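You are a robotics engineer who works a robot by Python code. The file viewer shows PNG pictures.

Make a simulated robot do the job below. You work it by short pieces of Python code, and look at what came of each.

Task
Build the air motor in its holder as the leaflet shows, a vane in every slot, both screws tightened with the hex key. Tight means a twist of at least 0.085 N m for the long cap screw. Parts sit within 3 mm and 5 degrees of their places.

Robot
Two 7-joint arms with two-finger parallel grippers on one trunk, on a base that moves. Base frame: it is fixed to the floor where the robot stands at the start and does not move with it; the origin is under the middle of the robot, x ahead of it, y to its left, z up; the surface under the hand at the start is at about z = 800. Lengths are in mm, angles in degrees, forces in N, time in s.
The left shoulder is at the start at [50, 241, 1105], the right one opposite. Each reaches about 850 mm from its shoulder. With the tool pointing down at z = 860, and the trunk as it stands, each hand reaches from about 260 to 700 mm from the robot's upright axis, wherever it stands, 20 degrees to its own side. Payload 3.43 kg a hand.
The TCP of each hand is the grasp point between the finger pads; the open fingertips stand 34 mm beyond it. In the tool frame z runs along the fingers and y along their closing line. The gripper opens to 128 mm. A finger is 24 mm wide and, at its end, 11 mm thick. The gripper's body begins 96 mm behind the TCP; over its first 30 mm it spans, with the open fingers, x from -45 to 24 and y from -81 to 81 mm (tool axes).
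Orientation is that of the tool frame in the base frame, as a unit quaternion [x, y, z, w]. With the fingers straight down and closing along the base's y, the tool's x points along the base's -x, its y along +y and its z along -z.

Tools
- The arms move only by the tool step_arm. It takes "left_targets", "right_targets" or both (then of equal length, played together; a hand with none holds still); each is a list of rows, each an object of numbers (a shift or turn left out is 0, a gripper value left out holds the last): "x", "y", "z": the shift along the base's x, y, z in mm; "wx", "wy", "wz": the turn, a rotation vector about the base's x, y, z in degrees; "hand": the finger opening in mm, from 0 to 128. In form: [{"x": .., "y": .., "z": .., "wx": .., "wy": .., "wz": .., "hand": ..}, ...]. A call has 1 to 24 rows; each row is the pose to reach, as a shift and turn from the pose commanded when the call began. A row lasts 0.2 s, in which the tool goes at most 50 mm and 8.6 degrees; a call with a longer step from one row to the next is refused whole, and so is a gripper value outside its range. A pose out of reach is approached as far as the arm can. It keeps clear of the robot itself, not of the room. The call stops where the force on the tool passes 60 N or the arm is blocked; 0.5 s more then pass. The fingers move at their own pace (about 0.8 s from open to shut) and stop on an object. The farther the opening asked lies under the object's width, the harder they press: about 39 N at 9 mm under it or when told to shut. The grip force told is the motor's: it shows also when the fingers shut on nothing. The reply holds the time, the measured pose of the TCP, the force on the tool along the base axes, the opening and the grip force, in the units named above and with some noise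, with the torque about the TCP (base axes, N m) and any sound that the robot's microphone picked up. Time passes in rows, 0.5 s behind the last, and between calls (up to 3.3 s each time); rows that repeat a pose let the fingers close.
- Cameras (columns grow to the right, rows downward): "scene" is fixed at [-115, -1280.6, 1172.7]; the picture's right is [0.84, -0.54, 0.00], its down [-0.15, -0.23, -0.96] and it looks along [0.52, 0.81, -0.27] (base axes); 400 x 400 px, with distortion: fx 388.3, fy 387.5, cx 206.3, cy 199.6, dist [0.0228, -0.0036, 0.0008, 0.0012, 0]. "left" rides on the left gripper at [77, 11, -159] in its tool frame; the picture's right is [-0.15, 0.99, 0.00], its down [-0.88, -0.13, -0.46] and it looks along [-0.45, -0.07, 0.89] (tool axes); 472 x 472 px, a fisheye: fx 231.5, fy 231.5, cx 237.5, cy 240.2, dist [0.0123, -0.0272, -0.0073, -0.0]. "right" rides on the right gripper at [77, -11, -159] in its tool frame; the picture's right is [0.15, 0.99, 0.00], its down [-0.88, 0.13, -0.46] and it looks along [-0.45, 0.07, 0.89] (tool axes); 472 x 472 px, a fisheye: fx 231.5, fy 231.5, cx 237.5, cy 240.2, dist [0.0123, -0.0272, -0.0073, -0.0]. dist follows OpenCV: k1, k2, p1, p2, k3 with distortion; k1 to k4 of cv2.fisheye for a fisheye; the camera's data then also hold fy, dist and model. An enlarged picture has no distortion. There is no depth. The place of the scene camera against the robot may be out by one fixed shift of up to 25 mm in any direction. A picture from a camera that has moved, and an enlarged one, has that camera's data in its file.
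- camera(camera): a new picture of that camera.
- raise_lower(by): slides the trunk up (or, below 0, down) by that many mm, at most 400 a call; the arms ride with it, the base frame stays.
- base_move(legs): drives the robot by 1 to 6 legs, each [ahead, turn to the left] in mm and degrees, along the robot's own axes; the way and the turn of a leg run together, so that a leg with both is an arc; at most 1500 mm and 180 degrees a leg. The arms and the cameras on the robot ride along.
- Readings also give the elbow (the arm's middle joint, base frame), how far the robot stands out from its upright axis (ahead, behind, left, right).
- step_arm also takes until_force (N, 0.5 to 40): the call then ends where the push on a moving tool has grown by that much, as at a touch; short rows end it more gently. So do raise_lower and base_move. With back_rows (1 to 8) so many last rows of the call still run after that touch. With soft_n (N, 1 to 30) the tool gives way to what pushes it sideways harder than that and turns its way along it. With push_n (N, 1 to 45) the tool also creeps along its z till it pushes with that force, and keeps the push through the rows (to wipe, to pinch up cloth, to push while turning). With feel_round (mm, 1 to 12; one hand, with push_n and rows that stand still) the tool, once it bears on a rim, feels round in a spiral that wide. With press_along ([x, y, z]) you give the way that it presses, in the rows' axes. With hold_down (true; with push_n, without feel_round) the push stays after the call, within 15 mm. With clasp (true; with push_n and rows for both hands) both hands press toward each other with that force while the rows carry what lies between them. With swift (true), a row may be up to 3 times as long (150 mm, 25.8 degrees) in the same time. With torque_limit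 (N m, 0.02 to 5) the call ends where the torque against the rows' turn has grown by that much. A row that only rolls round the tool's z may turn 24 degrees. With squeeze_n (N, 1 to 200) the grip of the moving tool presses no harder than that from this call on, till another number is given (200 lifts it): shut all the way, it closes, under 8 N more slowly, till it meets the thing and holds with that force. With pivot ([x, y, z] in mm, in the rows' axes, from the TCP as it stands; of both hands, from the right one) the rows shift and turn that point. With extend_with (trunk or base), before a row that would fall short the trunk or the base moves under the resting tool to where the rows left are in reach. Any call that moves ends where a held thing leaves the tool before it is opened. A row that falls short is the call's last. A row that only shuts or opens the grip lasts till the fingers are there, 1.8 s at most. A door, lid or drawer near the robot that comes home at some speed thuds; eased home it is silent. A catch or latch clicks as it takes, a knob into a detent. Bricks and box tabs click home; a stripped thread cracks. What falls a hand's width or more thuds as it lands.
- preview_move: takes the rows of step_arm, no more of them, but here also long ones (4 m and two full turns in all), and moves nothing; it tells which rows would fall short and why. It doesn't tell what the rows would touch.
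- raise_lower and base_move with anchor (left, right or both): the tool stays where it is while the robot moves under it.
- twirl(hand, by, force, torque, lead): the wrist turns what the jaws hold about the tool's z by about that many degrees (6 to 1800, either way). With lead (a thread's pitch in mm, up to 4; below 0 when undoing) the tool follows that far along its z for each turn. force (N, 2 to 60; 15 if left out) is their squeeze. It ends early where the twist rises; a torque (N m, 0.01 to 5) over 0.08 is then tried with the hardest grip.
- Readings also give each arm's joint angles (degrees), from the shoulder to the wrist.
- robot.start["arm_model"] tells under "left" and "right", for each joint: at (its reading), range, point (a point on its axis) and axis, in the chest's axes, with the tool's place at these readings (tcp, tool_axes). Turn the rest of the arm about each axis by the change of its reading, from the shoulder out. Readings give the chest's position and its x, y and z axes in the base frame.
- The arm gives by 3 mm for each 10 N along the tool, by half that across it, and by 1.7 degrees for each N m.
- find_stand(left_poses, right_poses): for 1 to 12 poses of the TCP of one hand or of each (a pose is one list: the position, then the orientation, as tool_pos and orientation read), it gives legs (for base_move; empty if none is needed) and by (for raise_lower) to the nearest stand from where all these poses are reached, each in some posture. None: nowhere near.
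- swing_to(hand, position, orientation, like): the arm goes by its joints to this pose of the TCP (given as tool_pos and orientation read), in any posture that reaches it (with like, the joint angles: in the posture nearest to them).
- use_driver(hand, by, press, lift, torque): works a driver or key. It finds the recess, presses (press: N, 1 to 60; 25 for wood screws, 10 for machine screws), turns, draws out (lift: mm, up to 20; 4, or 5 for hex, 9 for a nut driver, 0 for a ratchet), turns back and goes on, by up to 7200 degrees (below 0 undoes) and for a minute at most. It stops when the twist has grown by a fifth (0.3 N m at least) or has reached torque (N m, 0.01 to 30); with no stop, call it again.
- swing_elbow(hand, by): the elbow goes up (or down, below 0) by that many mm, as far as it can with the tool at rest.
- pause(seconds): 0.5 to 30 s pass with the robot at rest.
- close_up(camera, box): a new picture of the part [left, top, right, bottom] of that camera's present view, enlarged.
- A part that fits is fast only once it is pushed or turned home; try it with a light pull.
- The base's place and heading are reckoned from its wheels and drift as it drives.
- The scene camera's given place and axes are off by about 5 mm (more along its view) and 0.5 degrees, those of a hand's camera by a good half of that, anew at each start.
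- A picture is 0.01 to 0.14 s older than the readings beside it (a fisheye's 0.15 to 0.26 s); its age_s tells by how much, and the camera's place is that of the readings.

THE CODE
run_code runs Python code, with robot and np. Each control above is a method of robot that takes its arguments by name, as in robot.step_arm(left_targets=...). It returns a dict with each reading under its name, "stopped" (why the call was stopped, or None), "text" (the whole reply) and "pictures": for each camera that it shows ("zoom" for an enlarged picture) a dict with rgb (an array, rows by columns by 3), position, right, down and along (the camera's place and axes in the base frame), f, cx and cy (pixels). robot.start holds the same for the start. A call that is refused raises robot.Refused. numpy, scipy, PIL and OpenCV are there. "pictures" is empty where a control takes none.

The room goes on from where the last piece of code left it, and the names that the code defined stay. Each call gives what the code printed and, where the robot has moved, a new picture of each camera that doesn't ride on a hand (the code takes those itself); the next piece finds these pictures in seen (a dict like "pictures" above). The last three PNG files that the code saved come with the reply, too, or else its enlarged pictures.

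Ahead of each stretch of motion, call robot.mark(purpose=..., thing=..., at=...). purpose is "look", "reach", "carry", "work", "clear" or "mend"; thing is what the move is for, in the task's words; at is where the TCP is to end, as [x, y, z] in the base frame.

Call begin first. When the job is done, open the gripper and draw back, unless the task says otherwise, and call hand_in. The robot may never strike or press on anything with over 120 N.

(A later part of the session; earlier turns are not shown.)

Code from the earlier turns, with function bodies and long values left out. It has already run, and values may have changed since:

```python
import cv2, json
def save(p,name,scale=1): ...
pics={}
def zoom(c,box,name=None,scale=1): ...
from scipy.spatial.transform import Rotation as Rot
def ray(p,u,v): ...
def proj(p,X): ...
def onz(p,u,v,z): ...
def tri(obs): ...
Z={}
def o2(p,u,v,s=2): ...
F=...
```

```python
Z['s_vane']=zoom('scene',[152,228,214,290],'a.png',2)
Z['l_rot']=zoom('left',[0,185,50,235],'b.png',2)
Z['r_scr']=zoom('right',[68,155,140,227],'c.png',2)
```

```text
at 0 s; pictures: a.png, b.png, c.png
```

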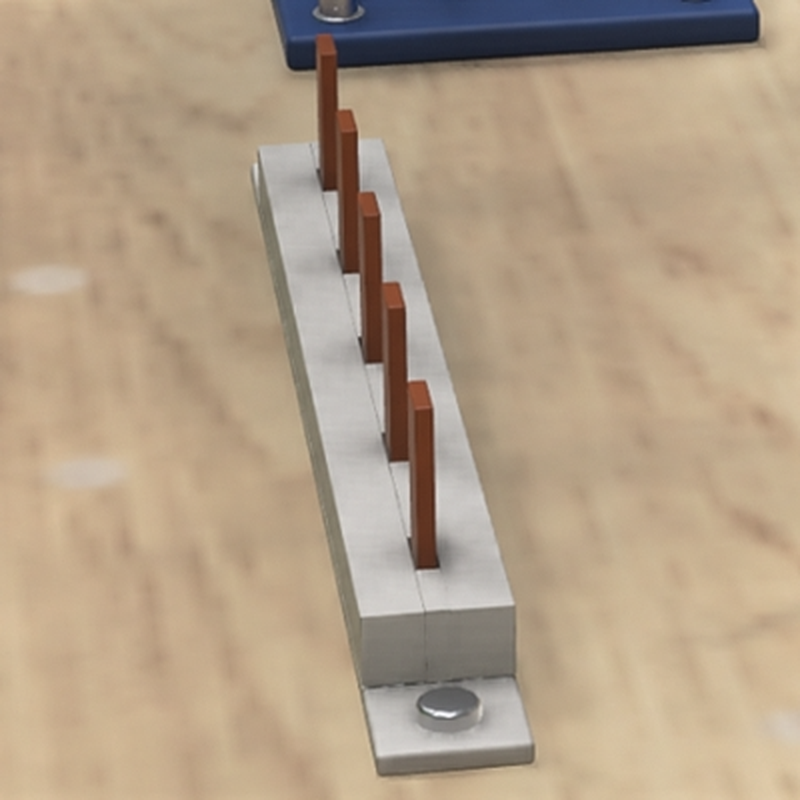

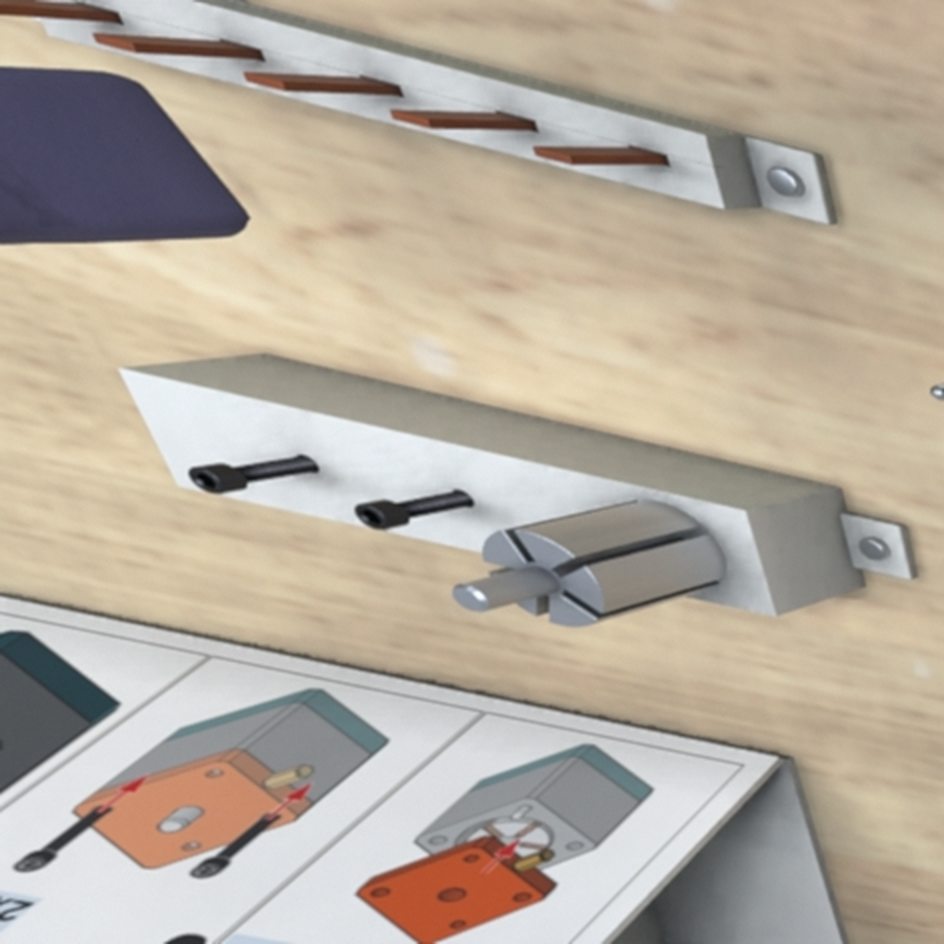

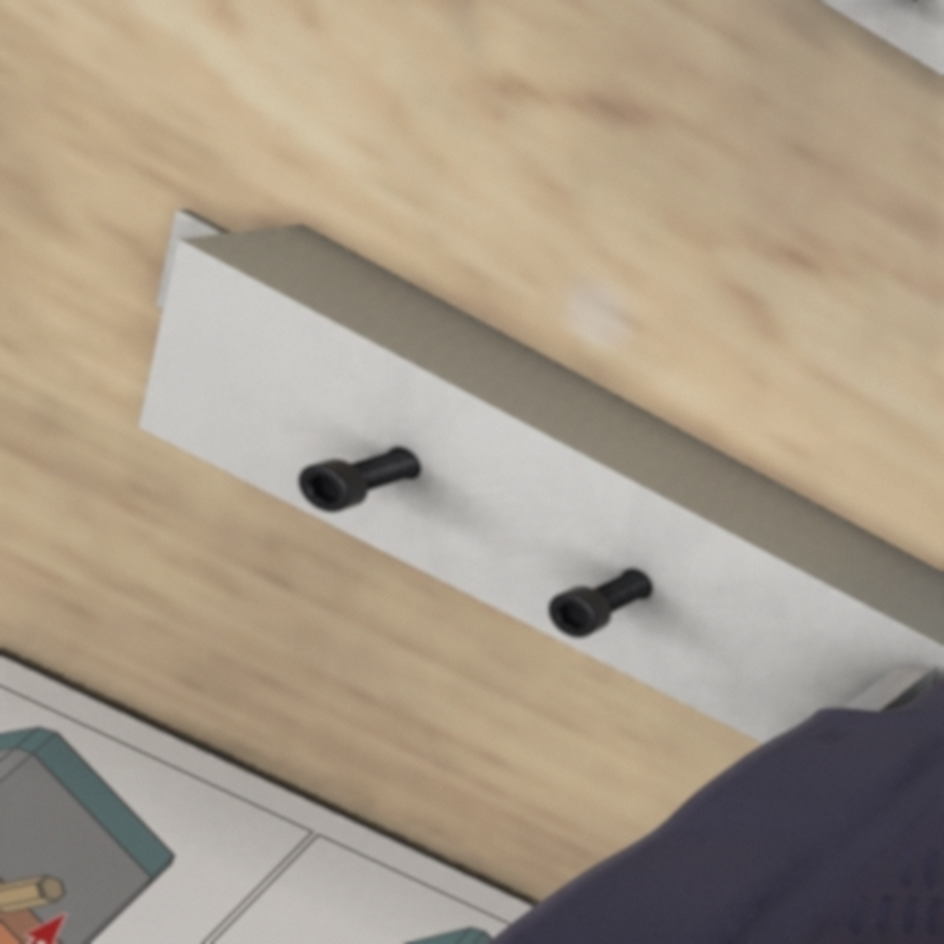

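```python
Z['r_lf1']=zoom('right',[0,215,30,275],'a.png',2)
Z['r_lf2']=zoom('right',[0,175,40,225],'b.png',2)
Z['l_lf']=zoom('left',[0,240,12,310],'c.png',2)
```

```text
at 0 s; pictures: a.png, b.png, c.png
```

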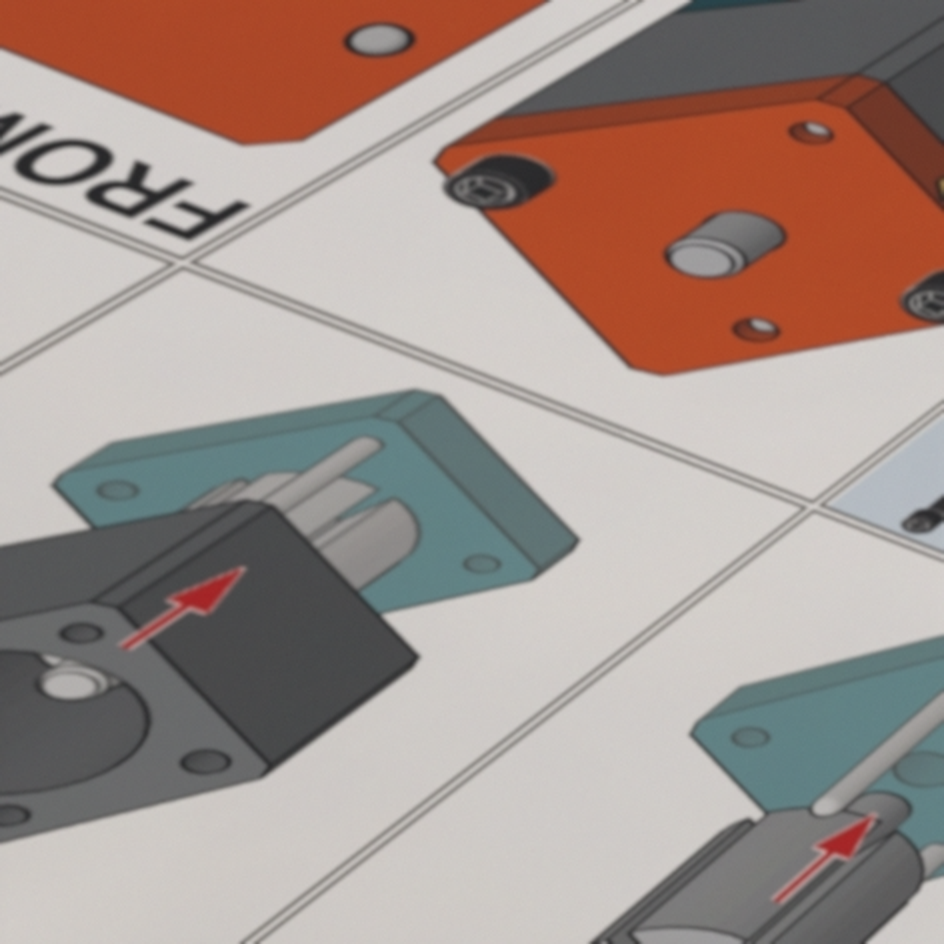

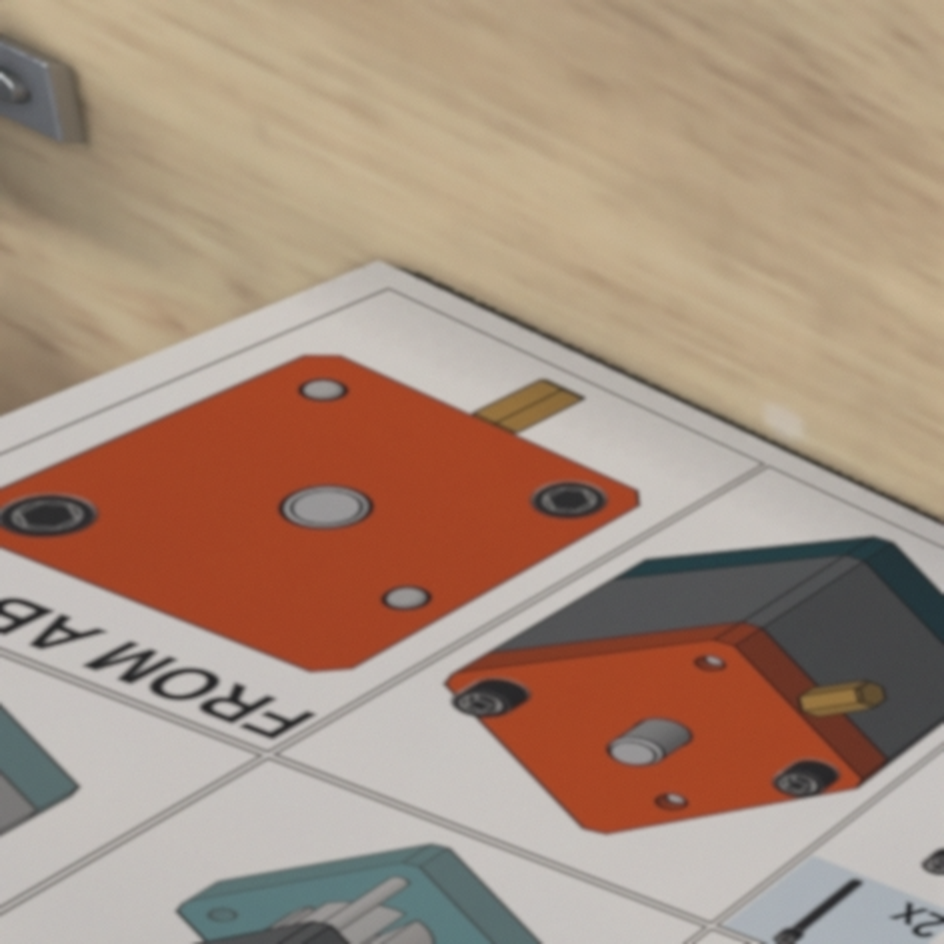

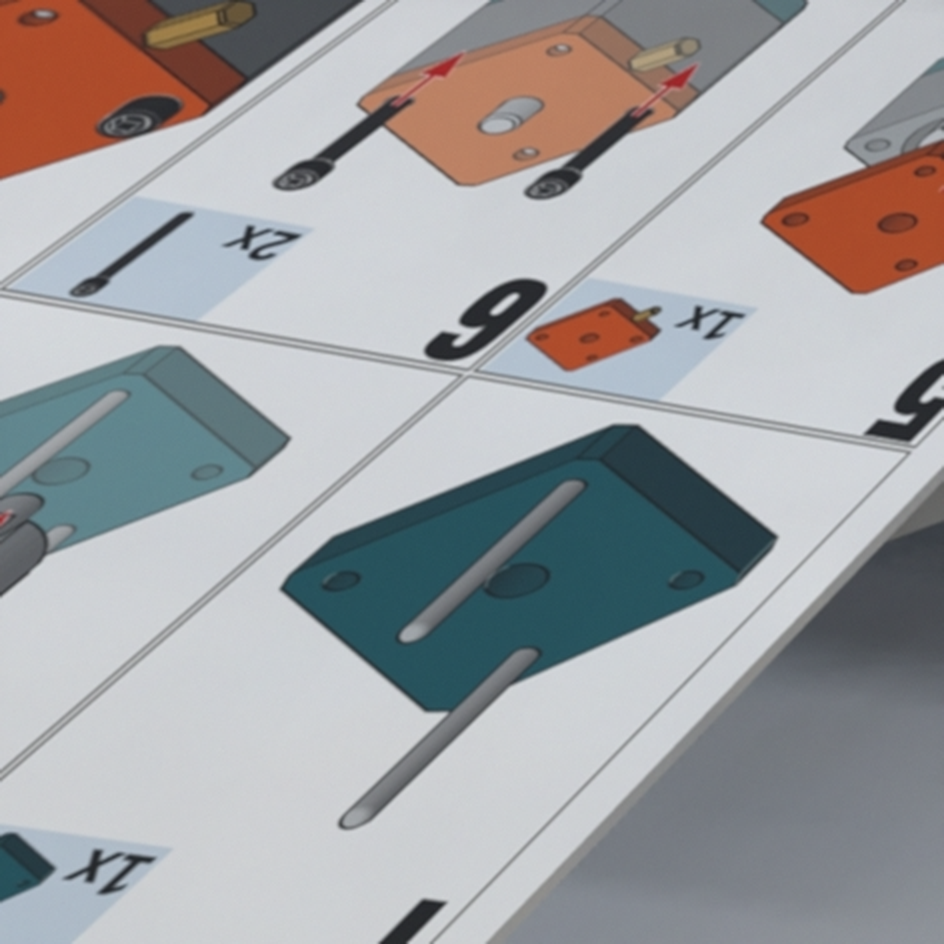

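```python
Z['s_fing']=zoom('scene',[130,90,195,155],'a.png',2)
Z['r_f1']=zoom('right',[125,180,180,235],'b.png',2)
Z['r_f2']=zoom('right',[290,202,345,257],'c.png',2)
```

```text
at 0 s; pictures: a.png, b.png, c.png
```

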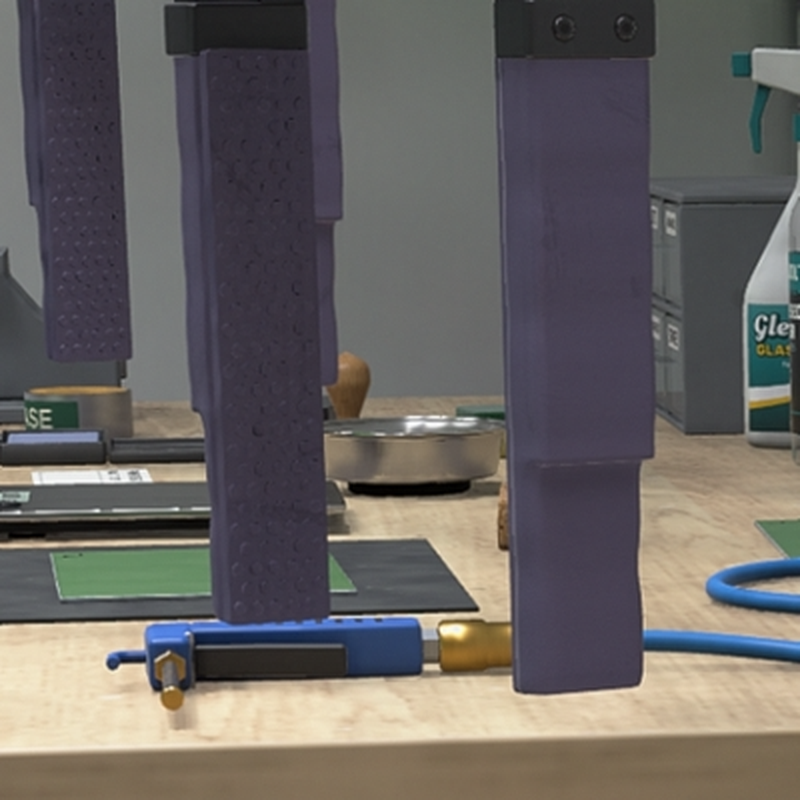

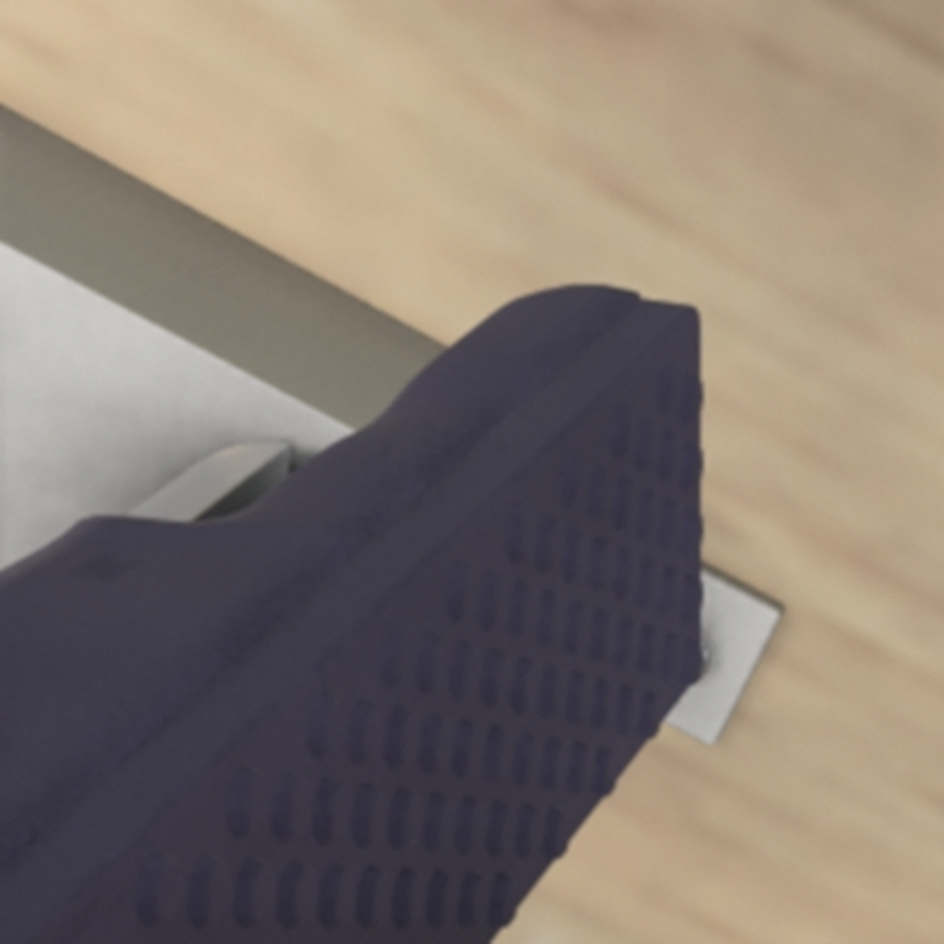

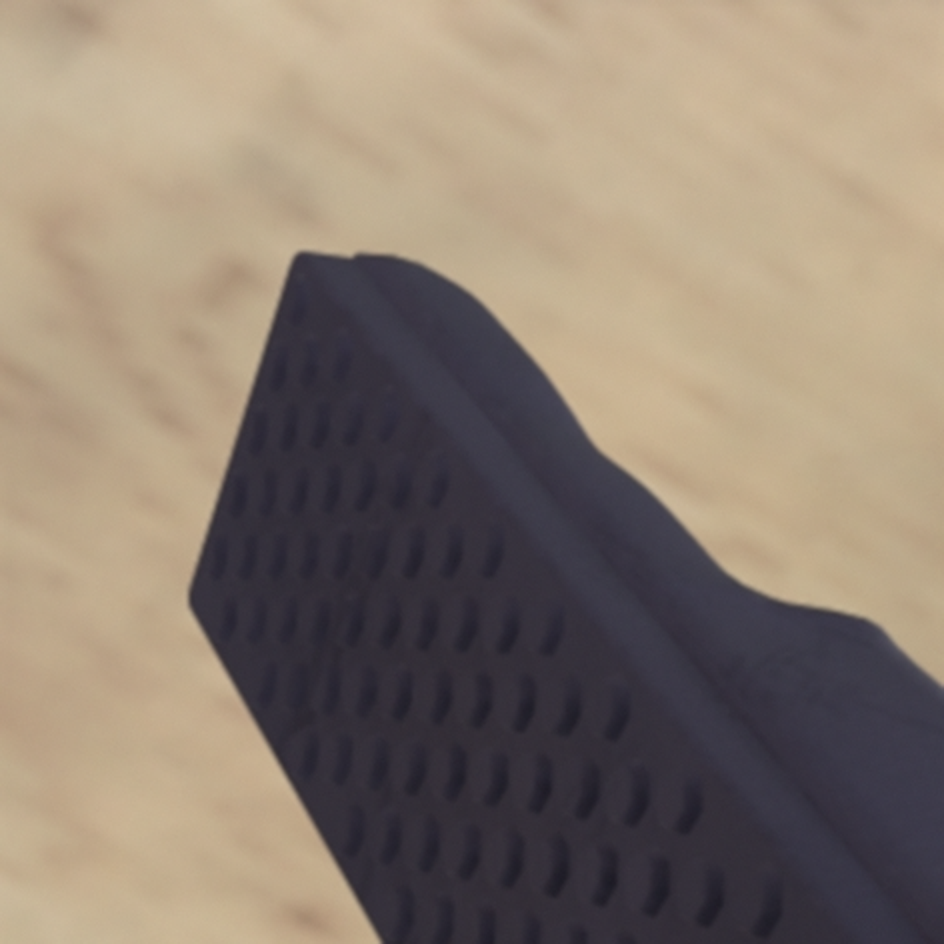

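```python
np.set_printoptions(precision=4,suppress=True,linewidth=150)
for i in range(2):
    r=robot.camera(camera='right')
    print(r['text']); print({k:v for k,v in r.items() if k not in('pictures','text')}); print({k:v for k,v in r['pictures']['right'].items() if k!='rgb'})
S0=robot.start
print(S0['right_tool_pos'],S0['right_orientation'],S0['right_joint angles'])
R=Rot.from_quat(S0['right_orientation']).as_matrix();t=np.array(S0['right_tool_pos'])
for n,y in (('r_f1',-64),('r_f2',64)):
    for x in (12,-12): print(n,x,proj(Z[n],t+R@[x,y,34])*2+.5, proj(Z['s_fing'],t+R@[x,y,34])*2+.5)
Z['l_f1']=zoom('left',[135,205,190,260],'a.png',2)
Z['l_f2']=zoom('left',[290,187,345,242],'b.png',2)
Z['s_cov']=zoom('scene',[155,177,189,211],'c.png',2)
```

```text
taken
{'stopped': None, 'taken': ''}
{'position': array([ 236.8, -410.7, 1233.9]), 'right': array([-0.1462,  0.9892,  0.0006]), 'down': array([0.8798, 0.1297, 0.4574]), 'along': array([ 0.4524,  0.0674, -0.8893]), 'f': 231.5, 'cx': 237.5, 'cy': 240.2, 'fy': 231.5, 'dist': array([ 0.0123, -0.0272, -0.0073, -0.    ]), 'model': 'fisheye', 'age_s': 0.173}
taken
{'stopped': None, 'taken': ''}
{'position': array([ 236.8, -410.7, 1233.9]), 'right': array([-0.1462,  0.9892,  0.0006]), 'down': array([0.8798, 0.1297, 0.4574]), 'along': array([ 0.4524,  0.0674, -0.8893]), 'f': 231.5, 'cx': 237.5, 'cy': 240.2, 'fy': 231.5, 'dist': array([ 0.0123, -0.0272, -0.0073, -0.    ]), 'model': 'fisheye', 'age_s': 0.173}
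[314.6, -398.4, 1075.2] [0.001, 1.0, 0.0, -0.001] [-1.1, 106.8, 31.0, 112.8, -61.5, 109.1, -147.4]
r_f1 12 [766.0761 369.162 ] [473.9296 723.1522]
r_f1 -12 [762.9109 733.3787] [584.4092 713.8726]
r_f2 12 [302.7952 307.6827] [199.1605 650.4829]
r_f2 -12 [191.6756 657.9422] [301.8202 643.0128]
at 0 s; pictures: a.png, b.png, c.png
```

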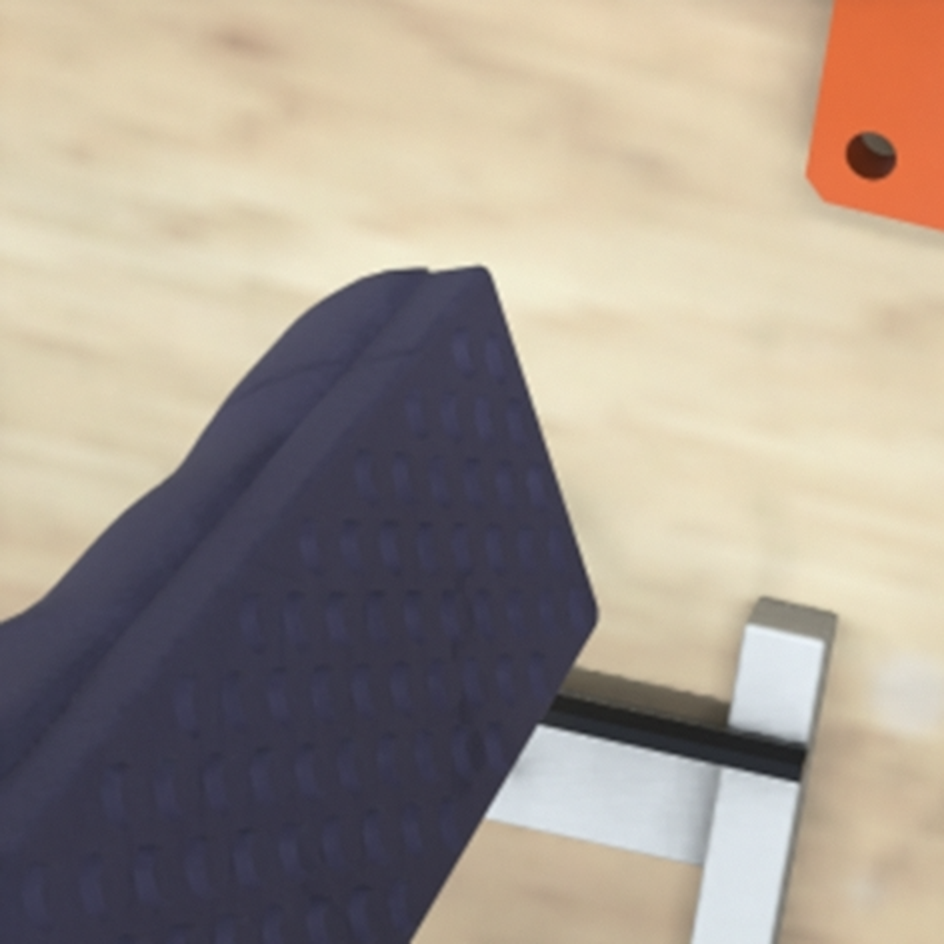

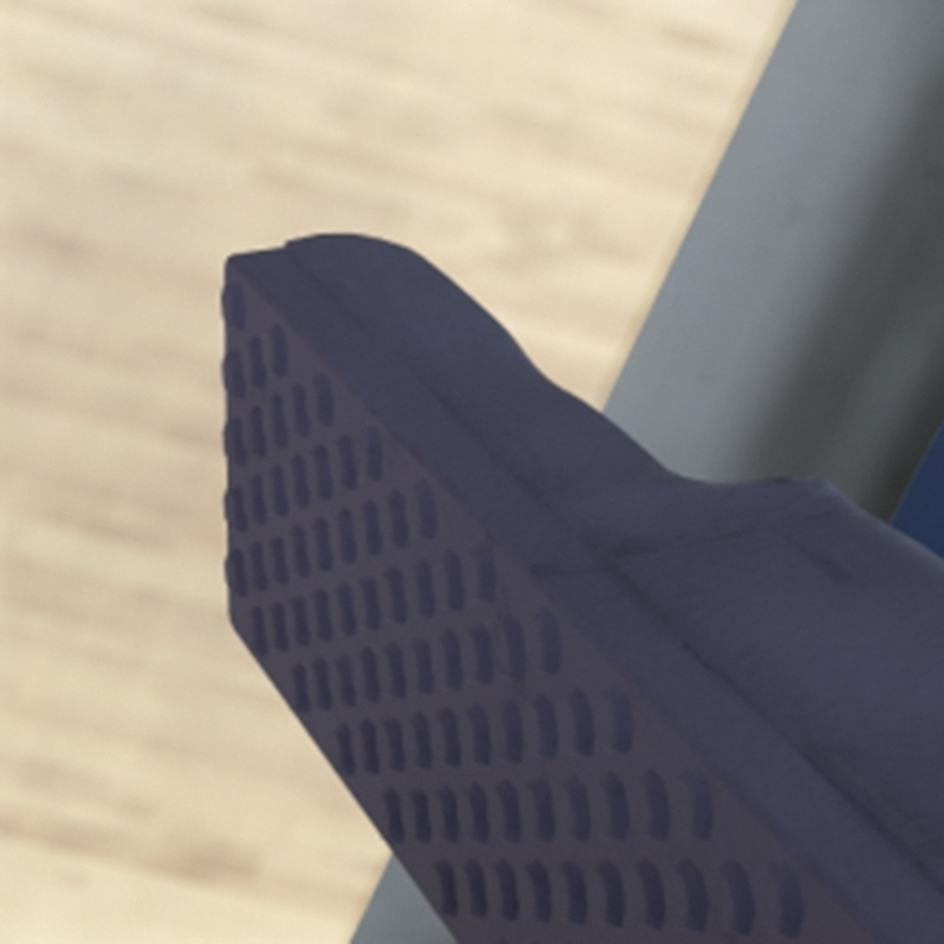

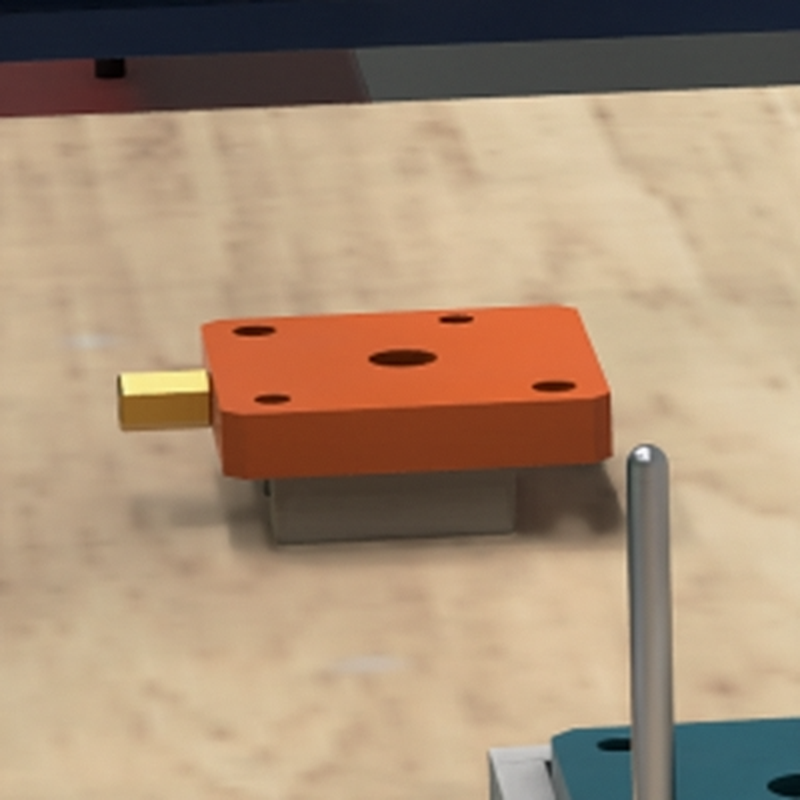

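```python
from scipy.optimize import least_squares
from scipy import ndimage as ndi
np.set_printoptions(precision=2,suppress=True,linewidth=150)
for k in Z:
    Z[k]['cam']={'s':'scene','l':'left','r':'right'}[k[0]]; Z[k]['stop']=0
def Mnom(s):
    sg=1 if s=='right' else -1
    a=np.array([-0.4516,sg*0.0674,0.8897]);a/=np.linalg.norm(a)
    r=np.array([sg*0.1474,0.9891,0]);r-=a*(r@a);r/=np.linalg.norm(r)
    return np.stack([r,np.cross(a,r),a],1),np.array([77.,-sg*11.4,-159.])
ST={0:robot.start}
def toolpose(s,stop):
    r=ST[stop];return Rot.from_quat(r[s+'_orientation']).as_matrix(),np.array(r[s+'_tool_pos'],float)
def campose(p):
    M=np.stack([p['right'],p['down'],p['along']],1);U,_,V=np.linalg.svd(M);return U@V,np.array(p['position'],float)
def toolprior(p):
    s=p['cam'];Rm,tm=Mnom(s);Rc,tc=campose(p);R1=Rc@Rm.T;t1=tc-R1@tm
    R2,t2=toolpose(s,p['stop'])
    return Rot.from_matrix(np.stack([R1,R2])).mean().as_matrix(),(t1+t2)/2
OBS=[]  # (picture, point, u, v) in display (2x) pixels
def add(pic,**kw):
    for k,v in kw.items(): OBS.append((pic,k,v[0],v[1],v[2] if len(v)>2 else 1.5))
for k,v in F.items():
    if k.endswith('_b'): continue
    for n,uv in zip(['s_hold','r_hold','l_hold'],v): add(n,**{k:uv+((3,) if 'pin' in k else (1.5,))})
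add('s_rot',hs1=(390,98),hs2=(651,92),hpA=(545,132),hpB=(463,68),hbore=(529,97),rotor_top=(233,154),scr1=(327,469),scr2=(405,577))
add('l_hous',hs1=(452,393),hs2=(440,658),hpA=(262,478),hpB=(589,527),hbore=(436,530))
add('l_cov',cc=(490,521),cpA=(357,326),cpB=(644,634),cs1=(682,410),cs2=(304,629))
add('s_cov',cc=(403,358),cpA=(272,399),cpB=(456,319),cs1=(254,331),cs2=(554,386))
add('l_rot',rotor_top=(469,596,3),scr1=(372,516),scr2=(205,479),vb1=(782,180,3),v1=(553,155,3),v2=(411,118,3),v3=(264,80,3),v4=(114,41,3),blk_c=(120,368))
add('r_scr',scr1=(574,613),scr2=(326,487),blk_c=(181,239),blk_d=(139,426))
add('r_vane',vb1=(869,752),vb2=(205,339),v1=(760,712),v2=(639,637),v3=(512,558),v4=(378,475),v5=(236,387),vr_a=(236,319),vr_b=(849,704),vr_c=(818,769))
add('s_vane',vb2=(449,701),v1=(326,42),v2=(347,119),v3=(369,202),v4=(393,293),v5=(420,393),vr_a=(360,616),vr_b=(259,147),vr_c=(382,139))
add('s_key',kr1=(124,320),kr2=(113,299),kr3=(535,278),kr4=(552,296))
add('l_key',kr1=(616,289),kr2=(695,304),kr3=(627,692),kr4=(552,677))
# fingertip corners: (picture, hand, x sign, y sign, u, v)
FOBS=[('r_f1','right',1,-1,700,306),('r_f1','right',-1,-1,700,680),('r_f2','right',1,1,297,250),('r_f2','right',-1,1,187,600),
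('l_f1','left',1,-1,488,264),('l_f1','left',-1,-1,600,616),('l_f2','left',1,1,226,257),('l_f2','left',-1,1,230,620),
('s_fing','right',1,1,228,626),('s_fing','right',-1,1,331,619)]
CAL={}
def BA(verbose=True):
    pts=sorted({o[1] for o in OBS}); pts=[k for k in pts if len({(Z[o[0]]['cam'],Z[o[0]]['stop'] if Z[o[0]]['cam']!='scene' else 0) for o in OBS if o[1]==k})>1]
    stops={}
    for o in OBS+FOBS:
        p=Z[o[0]]
        if p['cam']!='scene': stops.setdefault((p['cam'],p['stop']),toolprior(p))
    sk=list(stops); i0=21; i1=i0+6*len(sk)
    X0=np.array([tri([o2(Z[o[0]],o[2],o[3]) for o in OBS if o[1]==k])[0] for k in pts])
    x0=np.r_[np.zeros(i1),X0.ravel()]
    Rs0,ts0=campose(Z['s_hold'])
    ob=[o for o in OBS if o[1] in pts]; pi=[pts.index(o[1]) for o in ob]
    rv=lambda v:Rot.from_rotvec(np.radians(v)).as_matrix()
    def unpack(x):
        mount={s:(rv(x[j+3:j+6])@Mnom(s)[0],Mnom(s)[1]+x[j:j+3]) for s,j in(('left',6),('right',12))}
        tool={k:(rv(x[i0+6*j+3:i0+6*j+6])@stops[k][0],stops[k][1]+x[i0+6*j:i0+6*j+3]) for j,k in enumerate(sk)}
        cam={k:(T[0]@mount[k[0]][0],T[1]+T[0]@mount[k[0]][1]) for k,T in tool.items()}
        cam['scene']=(rv(x[3:6])@Rs0,ts0+x[:3])
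        return mount,tool,cam
    def pr(p,cam,X):
        R,t=cam['scene' if p['cam']=='scene' else (p['cam'],p['stop'])];q=R.T@(X-t)
        return (q[:2]/q[2]*p['f']+[p['cx'],p['cy']])*2+.5
    def res(x):
        mount,tool,cam=unpack(x);X=x[i1:].reshape(-1,3);r=[]
        for o,j in zip(ob,pi): r.append((pr(Z[o[0]],cam,X[j])-o[2:4])/o[4])
        for n,s,sx,sy,u,v in FOBS:
            st=Z[n]['stop'];R,t=tool[(s,st)];w=ST[st][s+'_grip_width']
            r.append((pr(Z[n],cam,t+R@[sx*(12+x[18]),sy*(w/2+x[19]),34+x[20]])-[u,v])/2.5)
        r+= [x[:3]/15,x[3:6]/.5,x[6:9]/3,x[9:12]/.3,x[12:15]/3,x[15:18]/.3,x[18:21]/[.5,1.5,.5]]
        r.append((x[i0:i1].reshape(-1,6)/[.35,.35,.35,.06,.06,.06]).ravel())
        for grp in LEVEL:
            g=[X[pts.index(k),2] for k in grp if k in pts]
            if g: r.append((np.array(g)-np.mean(g))/.1)
        return np.concatenate(r)
    s=least_squares(res,x0,loss='soft_l1',f_scale=2);x=s.x
    mount,tool,cam=unpack(x);CAL.update(mount=mount,tool=tool,cam=cam,P=dict(zip(pts,x[i1:].reshape(-1,3))),fing=x[18:21])
    sd=np.sqrt(np.diag(np.linalg.inv(s.jac.T@s.jac)))
    if verbose:
        print('cost',s.cost,'scene',x[:6],'\nleft',x[6:12],sd[6:12],'\nright',x[12:18],sd[12:18],'fing',x[18:21])
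        for j,k in enumerate(sk): print(k,x[i0+6*j:i0+6*j+6])
        r=res(x)
        for j,o in enumerate(ob+FOBS):
            if np.abs(r[2*j:2*j+2]).max()>1.8: print('  big',o[:4],r[2*j:2*j+2])
        for j,k in enumerate(pts): print(k,CAL['P'][k],sd[i1+3*j:i1+3*j+3])
LEVEL=[['ctr','hole1','hole2'],['hs1','hs2','hpA','hpB','hbore'],['cc','cpA','cpB','cs1','cs2'],['bolt1','bolt2','bolt3','bolt4'],['vr_a','vr_b','vr_c'],['vb1','vb2'],['kr1','kr2','kr3','kr4'],['scr1','scr2']]
BA()
```

```text
cost 19.593562045493535 scene [-14.35  -6.6   -8.84   0.37   0.13  -0.2 ] 
left [-0.18  2.15 -1.07 -0.47  0.26 -0.13] [0.56 0.4  0.86 0.09 0.14 0.06] 
right [-2.36  1.47  0.96 -0.12 -0.22  0.06] [0.55 0.72 0.82 0.17 0.15 0.09] fing [-0.17  1.21 -0.01]
('right', 0) [-0.02  0.02  0.08 -0.02 -0.01  0.03]
('left', 0) [ 0.03 -0.02 -0.07  0.02  0.01 -0.02]
  big ('r_f1', 'right', -1, -1) [ 0.3  -2.34]
blk_c [ 324.44 -721.53  834.13] [0.81 2.07 1.46]
bolt1 [ 342.47 -410.96  813.39] [0.66 0.78 0.99]
bolt2 [ 412.21 -441.33  813.38] [0.7  0.9  0.99]
bolt3 [ 388.82 -304.07  813.38] [0.66 0.72 0.99]
cc [493.75 -91.7  821.74] [0.72 0.5  1.01]
cpA [ 466.02 -102.63  821.74] [0.68 0.49 1.  ]
cpB [511.91 -74.96 821.75] [0.75 0.51 1.01]
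cs1 [482.79 -63.94 821.74] [0.71 0.5  1.01]
cs2 [ 504.65 -119.33  821.73] [0.73 0.52 1.01]
ctr [ 400.96 -372.36  841.46] [0.63 0.73 0.93]
hbore [ 605.61 -427.68  839.47] [0.88 1.1  1.11]
hole1 [ 411.91 -400.26  841.45] [0.64 0.78 0.93]
hole2 [ 389.9  -344.8   841.47] [0.62 0.69 0.93]
hpA [ 590.69 -451.41  839.51] [0.85 1.13 1.11]
hpB [ 608.7  -401.07  839.5 ] [0.88 1.04 1.11]
hs1 [ 579.36 -411.07  839.5 ] [0.82 1.02 1.1 ]
hs2 [ 631.31 -440.14  839.5 ] [0.93 1.16 1.11]
kr1 [ 575.88 -158.65  809.18] [0.85 0.62 1.11]
kr2 [ 580.2  -148.    809.22] [0.85 0.61 1.11]
kr3 [ 644.2  -175.29  809.24] [0.99 0.7  1.12]
kr4 [ 639.94 -186.04  809.22] [0.98 0.7  1.12]
pinA_top [ 373.17 -383.3   889.57] [0.62 0.71 0.95]
pinB_top [ 418.89 -355.79  889.48] [0.65 0.74 0.98]
rotor_top [ 411.81 -573.64  894.89] [0.79 1.32 0.99]
scr1 [ 383.88 -638.02  859.86] [0.73 1.34 1.06]
scr2 [ 363.89 -683.95  859.86] [0.75 1.5  1.06]
v1 [ 287.46 -508.38  842.36] [0.7  0.92 1.02]
v2 [ 271.43 -545.43  842.24] [0.72 1.01 1.04]
v3 [ 255.36 -582.24  842.24] [0.76 1.11 1.06]
v4 [ 239.38 -618.94  842.15] [0.81 1.24 1.07]
v5 [ 223.49 -655.67  842.  ] [0.88 1.4  1.07]
vb1 [ 299.65 -479.65  805.62] [0.82 0.97 1.13]
vb2 [ 210.74 -685.48  805.62] [0.98 1.57 1.13]
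vr_a [ 204.68 -669.29  814.74] [0.96 1.48 1.07]
vr_b [ 284.33 -485.81  814.74] [0.74 0.94 1.07]
vr_c [ 306.23 -495.15  814.74] [0.75 0.98 1.07]
at 0 s; pictures: none, as the robot has not moved
```

```python
def cal(p):
    q=dict(p)
    if p['cam']=='scene': R,t=CAL['cam']['scene']
    elif (p['cam'],p['stop']) in CAL['cam']: R,t=CAL['cam'][(p['cam'],p['stop'])]
    else:
        Rt,tt=toolprior(p);Rm,tm=CAL['mount'][p['cam']];R,t=Rt@Rm,tt+Rt@tm
    q.update(right=R[:,0],down=R[:,1],along=R[:,2],position=t);return q
def cz(n,u,v,z): return onz(*o2(cal(Z[n]),u,v),z)
def ctri(*ob): return tri([o2(cal(Z[n]),u,v) for n,u,v in ob])
def cp(n,X): return proj(cal(Z[n]),X)*2+.5
TH=-23.4
A=np.array([np.cos(np.radians(TH)),np.sin(np.radians(TH)),0]);B=np.array([-A[1],A[0],0]);UP=np.array([0,0,1.])
ab=lambda X:np.array([X@A,X@B,X[2]])
ps=cal(dict(pics['scene'],cam='scene'))
for uv in [(284.5,244),(390,355)]: print('leaflet',onz(ps,*uv,800),ab(onz(ps,*uv,800)))
o,d=ray(ps,349,135.5); b0=ab(onz(ps,284.5,244,800))[1]; print('top',ab(o+d*(b0-o@B)/(d@B)))
print('table edge',ab(onz(ps,130,300,800)),ab(onz(ps,272,178,800)))
for k in ['ctr','rotor_top','scr1','scr2','v1','v5','hbore','cc','kr1']: print(k,ab(CAL['P'][k]))
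R0=np.diag([-1.,1,-1])
def Ry(psi): return Rot.from_euler('z',psi,degrees=True).as_matrix()@R0
def q(R): return [float(x) for x in Rot.from_matrix(R).as_quat()]
P=CAL['P']
poses=[list(P['rotor_top'][:2])+[912]+q(Ry(-113.4)),list(P['ctr'][:2])+[920]+q(Ry(-113.4)),[605.3,-425.6,850]+q(Ry(-74.2)),list(P['v5'][:2])+[866]+q(Ry(-113.4)),list(P['scr2'][:2])+[885]+q(Ry(-113.4)),list(P['cc'][:2])+[846]+q(Ry(-23.4)),list(P['ctr'][:2])+[1000]+q(Ry(-113.4))]
poses=[[float(x) for x in p] for p in poses]
print(robot.find_stand(right_poses=poses)['text'])
t0=np.array(S0['right_tool_pos'])
for p,psi in zip(poses,[-113.4,-113.4,-74.2,-113.4,-113.4,-23.4,-113.4]):
    d=np.array(p[:3])-t0
    print(robot.preview_move(right_targets=[dict(x=d[0],y=d[1],z=d[2]+60,wz=psi),dict(x=d[0],y=d[1],z=d[2],wz=psi)])['text'])
```

```text
leaflet [ 519.99 -634.08  800.  ] [ 729.05 -375.42  800.  ]
leaflet [  348.95 -1024.52   800.  ] [ 727.14 -801.67  800.  ]
top [ 874.04 -375.42 1063.99]
table edge [ 357.14 -584.34  800.  ] [948.48 369.67 800.  ]
ctr [ 515.86 -182.49  841.46]
rotor_top [ 605.76 -362.92  894.89]
scr1 [ 605.69 -433.09  859.86]
scr2 [ 605.59 -483.18  859.86]
v1 [ 465.72 -352.4   842.36]
v5 [ 465.51 -512.99  842.  ]
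hbore [ 725.65 -151.99  839.47]
cc [489.56 111.94 821.74]
kr1 [591.52  83.11 809.18]
legs: [[75.0, 0.0], [0.0, 15.0]]
by: 0.0
every row is in reach
every row is in reach
right hand would fall short: row 1, 2 (row 1: joint 1, 2 at its end (1 is at the shoulder); short by 9.0 mm and 2.0 degrees; another posture of the arm reaches the last pose; with extend_with the robot looks for a place from which the rows are in reach)
every row is in reach
every row is in reach
right hand would fall short: row 1, 2 (row 1: joint 1, 2 at its end (1 is at the shoulder); short by 68.0 mm and 4.0 degrees; another posture of the arm reaches the last pose; with extend_with the robot looks for a place from which the rows are in reach)
every row is in reach
at 0 s; pictures: scene
```

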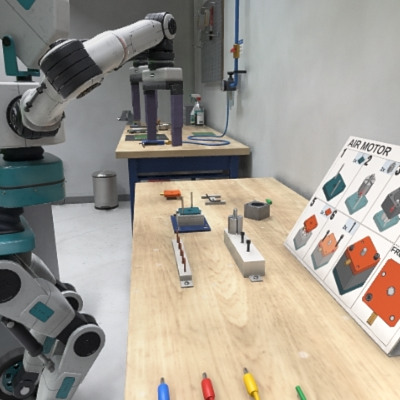

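```python
AM=robot.start['arm_model']
def fk(s,qd):
    m=AM[s];R=np.eye(3);t=np.zeros(3);pts=[]
    for i in range(7):
        p=np.array(m['point'][i]);a=np.array(m['axis'][i]);a=a/np.linalg.norm(a)
        pts.append(R@p+t)
        Ri=Rot.from_rotvec(a*np.radians(qd[i]-m['at'][i])).as_matrix()
        t=t+R@(p-Ri@p);R=R@Ri
    return R@np.array(m['tool_axes']).T,R@np.array(m['tcp'])+t,pts
def ik(s,pos,R,q0,chest=(0,0,1104.5),hd=0,w=0.01):
    Rc=Rot.from_euler('z',hd,degrees=True).as_matrix()
    lo,hi=np.array(AM[s]['range']).T;pos=Rc.T@(np.array(pos)-chest);R=Rc.T@R;q0=np.clip(q0,lo+.01,hi-.01)
    def f(x):
        Rx,tx,_=fk(s,x);return np.r_[tx-pos,Rot.from_matrix(Rx@R.T).as_rotvec()*300,(x-q0)*w]
    r=least_squares(f,q0,bounds=(lo,hi));return r.x,np.linalg.norm(r.fun[:6]),Rc@fk(s,r.x)[2][3]+chest
qa=np.array(S0['right_joint angles'])
print(fk('right',qa)[:2])
for seed in [qa,[100,40,-70,90,-80,100,0],[100,40,70,90,-80,100,0],[100,40,-70,90,80,-100,0]]:
  print('seed',seed)
  for p in poses+[list(S0['right_tool_pos'])+list(S0['right_orientation'])]:
    print(np.round(p[:3]),*[np.round(x) for x in ik('right',p[:3],Rot.from_quat(p[3:]).as_matrix(),np.array(seed,float))])
```

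```text
(array([[-1.,  0.,  0.],
       [ 0.,  1., -0.],
       [-0., -0., -1.]]), array([ 314.86, -398.98,  -29.69]))
seed [  -1.1  106.8   31.   112.8  -61.5  109.1 -147.4]
[ 412. -574.  912.] [-28. 109.  16.  80. -71.  81. -71.] 0.0 [ 117. -532. 1190.]
[ 401. -372.  920.] [-26. 124.  18. 111. -65.  69. -37.] 0.0 [ 145. -496. 1254.]
[ 605. -426.  850.] [ -66.  147.   25.   54.  -40.   65. -107.] 20.0 [ 299. -403. 1196.]
[ 223. -656.  866.] [ -33.   60.   63.   93. -116.  115.  -92.] 0.0 [ -17. -519.  983.]
[ 364. -684.  885.] [  32.   75.   -7.   62. -114.  106.  -93.] 0.0 [ 111. -540. 1046.]
[494. -92. 846.] [-66. 147.  58. 103. -74.  61. -95.] 65.0 [ 300. -396. 1204.]
[ 401. -372. 1000.] [-16. 130.  17. 106. -54.  77. -43.] 0.0 [ 125. -476. 1293.]
[ 315. -398. 1075.] [  -1.  107.   31.  113.  -61.  109. -147.] 0.0 [  69. -535. 1205.]
seed [100, 40, -70, 90, -80, 100, 0]
[ 412. -574.  912.] [ 89.  81. -81.  80. -92.  98. -68.] 0.0 [ 115. -545. 1106.]
[ 401. -372.  920.] [ 89.  74. -79. 111. -87.  99. -30.] 0.0 [ 153. -534. 1106.]
[ 605. -426.  850.] [  86.   38.  -85.   41.  -94.   90. -103.] 0.0 [ 305. -418. 1090.]
[ 223. -656.  866.] [ 90. 113. -90.  93. -90.  89. -87.] 0.0 [ -52. -535. 1105.]
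[ 364. -684.  885.] [ 87.  85. -83.  62. -92.  93. -90.] 0.0 [  96. -548. 1104.]
[494. -92. 846.] [ 86.  24. -88.  87. -94.  90. -94.] 0.0 [ 340. -350. 1083.]
[ 401. -372. 1000.] [ 96.  71. -73. 106. -81. 111. -29.] 0.0 [ 169. -527. 1123.]
[ 315. -398. 1075.] [ 162.   78. -128.  113.  -64.  115. -144.] 0.0 [  87. -541. 1177.]
seed [100, 40, 70, 90, -80, 100, 0]
[ 412. -574.  912.] [-33. 105.  26.  80. -76.  85. -70.] 0.0 [ 114. -538. 1171.]
[ 401. -372.  920.] [-35. 115.  32. 111. -73.  78. -33.] 0.0 [ 144. -518. 1210.]
[ 605. -426.  850.] [  70.   30.  -30.   41. -141.  105. -111.] 0.0 [ 314. -385. 1026.]
[ 223. -656.  866.] [ -33.   60.   63.   93. -116.  115.  -92.] 0.0 [ -17. -519.  983.]
[ 364. -684.  885.] [-32. 100.  22.  62. -77.  84. -90.] 0.0 [  98. -545. 1146.]
[494. -92. 846.] [114. -23. 147.  70.  57.  71. 172.] 121.0 [ 321. -130. 1207.]
[ 401. -372. 1000.] [-27. 117.  36. 106. -65.  89. -36.] 0.0 [ 134. -511. 1233.]
[ 315. -398. 1075.] [103. -23.  62. 112.  64. 115.  82.] 6.0 [ 333. -136. 1178.]
seed [100, 40, -70, 90, 80, -100, 0]
[ 412. -574.  912.] [ 87.  81. -78.  80.  88. -98. 112.] 0.0 [ 116. -545. 1105.]
[ 401. -372.  920.] [  88.   74.  -78.  111.   93. -100.  150.] 0.0 [ 153. -534. 1105.]
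[ 605. -426.  850.] [ 82.  38. -72.  41.  76. -93.  76.] 0.0 [ 305. -416. 1074.]
[ 223. -656.  866.] [ 94. 113. -93.  93.  88. -91.  93.] 0.0 [ -52. -535. 1096.]
[ 364. -684.  885.] [ 85.  85. -81.  62.  88. -93.  90.] 0.0 [  96. -548. 1104.]
[494. -92. 846.] [ 77.  23. -76.  87.  78. -98.  85.] 0.0 [ 337. -345. 1045.]
[ 401. -372. 1000.] [  99.   71.  -76.  107.  100. -111.  151.] 0.0 [ 168. -528. 1128.]
[ 315. -398. 1075.] [ 162.   78. -128.  113.  116. -115.   36.] 0.0 [  87. -541. 1177.]
at 0 s; pictures: none, as the robot has not moved
```

```python
tgt=np.r_[P['rotor_top'][:2],985]
for seed in ([95,80,-85,80,-85,108,-68],[110,80,-100,80,-85,108,-68],[80,80,-70,80,-85,108,-68]):
  qb,e,el=ik('right',tgt,Ry(-113.4),np.array(seed,float));print(qb,e,el)
  for s in np.linspace(0,1,7):
    R,t,pp=fk('right',qa+(qb-qa)*s);print('  ',t+[0,0,1104.5],R[:,2],pp[3]+[0,0,1104.5])
```

```text
[101.25  78.44 -81.81  76.1  -92.49 109.2  -69.2 ] 0.000318002515643611 [ 129.42 -540.88 1123.17]
   [ 314.86 -398.98 1074.81] [ 0. -0. -1.] [  69.06 -534.93 1203.6 ]
   [ 323.7  -450.14 1064.45] [ 0.05  0.06 -1.  ] [  49.85 -543.4  1176.18]
   [ 333.61 -490.07 1042.27] [ 0.07  0.12 -0.99] [  46.33 -548.89 1146.63]
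   [ 348.93 -517.15 1015.02] [ 0.08  0.15 -0.98] [  57.33 -551.21 1121.93]
   [ 369.76 -534.92  991.4 ] [ 0.06  0.15 -0.99] [  78.94 -550.42 1107.84]
   [ 392.6  -550.87  979.34] [ 0.03  0.1  -0.99] [ 105.25 -546.82 1107.98]
   [ 411.81 -573.64  985.  ] [ 0.  0. -1.] [ 129.42 -540.88 1123.17]
[113.88  78.46 -97.49  76.1  -89.23 106.59 -69.16] 0.00019788558259742426 [ 125.58 -540.9  1135.05]
   [ 314.86 -398.98 1074.81] [ 0. -0. -1.] [  69.06 -534.93 1203.6 ]
   [ 322.35 -449.91 1061.95] [ 0.04  0.08 -1.  ] [  47.65 -543.59 1175.35]
   [ 332.64 -487.48 1036.64] [ 0.07  0.15 -0.99] [  44.07 -549.12 1144.67]
   [ 349.88 -511.   1007.28] [ 0.07  0.19 -0.98] [  56.57 -551.32 1120.21]
   [ 372.75 -526.29  983.77] [ 0.05  0.19 -0.98] [  79.68 -550.34 1108.78]
   [ 395.92 -543.66  974.36] [ 0.03  0.12 -0.99] [ 105.53 -546.64 1113.88]
   [ 411.81 -573.64  985.  ] [ 0. -0. -1.] [ 125.58 -540.9  1135.05]
[ 89.07  77.72 -66.46  76.1  -95.92 111.88 -69.41] 0.0005702463123759259 [ 133.99 -540.14 1111.1 ]
   [ 314.86 -398.98 1074.81] [ 0. -0. -1.] [  69.06 -534.93 1203.6 ]
   [ 325.12 -450.29 1066.59] [ 0.05  0.05 -1.  ] [  52.14 -543.37 1176.3 ]
   [ 335.06 -491.97 1047.09] [ 0.08  0.1  -0.99] [  49.2  -548.83 1147.27]
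   [ 349.03 -521.79 1021.81] [ 0.08  0.13 -0.99] [  59.47 -551.14 1122.13]
   [ 368.15 -541.58  998.3 ] [ 0.07  0.13 -0.99] [  80.13 -550.32 1105.75]
   [ 390.42 -556.6   983.98] [ 0.04  0.09 -1.  ] [ 106.75 -546.55 1101.57]
   [ 411.81 -573.64  985.  ] [ 0.  0. -1.] [ 133.99 -540.14 1111.1 ]
at 0 s; pictures: none, as the robot has not moved
```

```python
cur=[0]
def rec(r,show=True):
    cur[0]+=1;ST[cur[0]]={k:v for k,v in r.items() if k!='pictures'}
    if show: print(r['text'])
    return r
def zoomat(c,X,mm,key,name=None,minpx=0):
    p=robot.camera(camera=c)['pictures'][c];p.update(cam=c,stop=cur[0]);pc=cal(p)
    uv=proj(pc,X);h=max(mm/np.linalg.norm(np.array(X)-pc['position'])*p['f'],minpx)/2
    N=p['rgb'].shape[0]
    z=zoom(c,np.clip(np.round([uv[0]-h,uv[1]-h,uv[0]+h,uv[1]+h]),0,N),name,2);z.update(cam=c,stop=cur[0]);Z[key]=z;return z
fl=lambda v:[float(x) for x in v]
robot.mark(purpose='reach',thing='rotor',at=fl(np.r_[P['rotor_top'][:2],912]))
r=rec(robot.swing_to(hand='right',position=fl(tgt),orientation=q(Ry(-113.4)),like=[101,78.4,-82,76,-92.5,109,-69]))
p=robot.camera(camera='right')['pictures']['right'];save(p,'a.png',2)
zoomat('right',P['rotor_top']-[0,0,15],70,'r1_rot','b.png')
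zoomat('right',P['ctr'],150,'r1_hold','c.png');
```

```text
time_s: 3.8
left_tool_pos: [440.4, -8.1, 1104.9]
left_orientation: [-0.001, 1.0, 0.0, 0.0]
left_ft_force: [-0.3, 0.2, 0.5]
left_ft_torque: [0.02, 0.01, 0.05]
left_grip_width: 128.2
left_grasp_force: 0.0
left_joint angles: [112.1, 5.2, -76.0, 71.1, -73.1, 111.3, -108.1]
left_elbow: [338.1, 251.2, 1228.7]
right_tool_pos: [412.8, -573.3, 985.2]
right_orientation: [0.836, 0.549, -0.002, -0.001]
right_ft_force: [-0.6, 0.7, 0.1]
right_ft_torque: [0.0, 0.01, 0.0]
right_grip_width: 127.8
right_grasp_force: 0.1
right_joint angles: [97.6, 78.2, -77.3, 76.0, -93.6, 110.2, -69.1]
right_elbow: [132.1, -541.4, 1119.4]
trunk travel left (down, up): [-276.0, 125.0]
robot x, y, heading: [-3.2, 0.7, 0.2]
stands out: [491.0, 280.0, 316.0, 622.0]
chest position: [0.6, -0.2, 1104.2]
chest axes: [[1.0, 0.0, -0.0001], [0.0, 1.0, 0.0], [0.0001, 0.0, 1.0]]
at 4 s; pictures: scene, a.png, b.png, c.png
```

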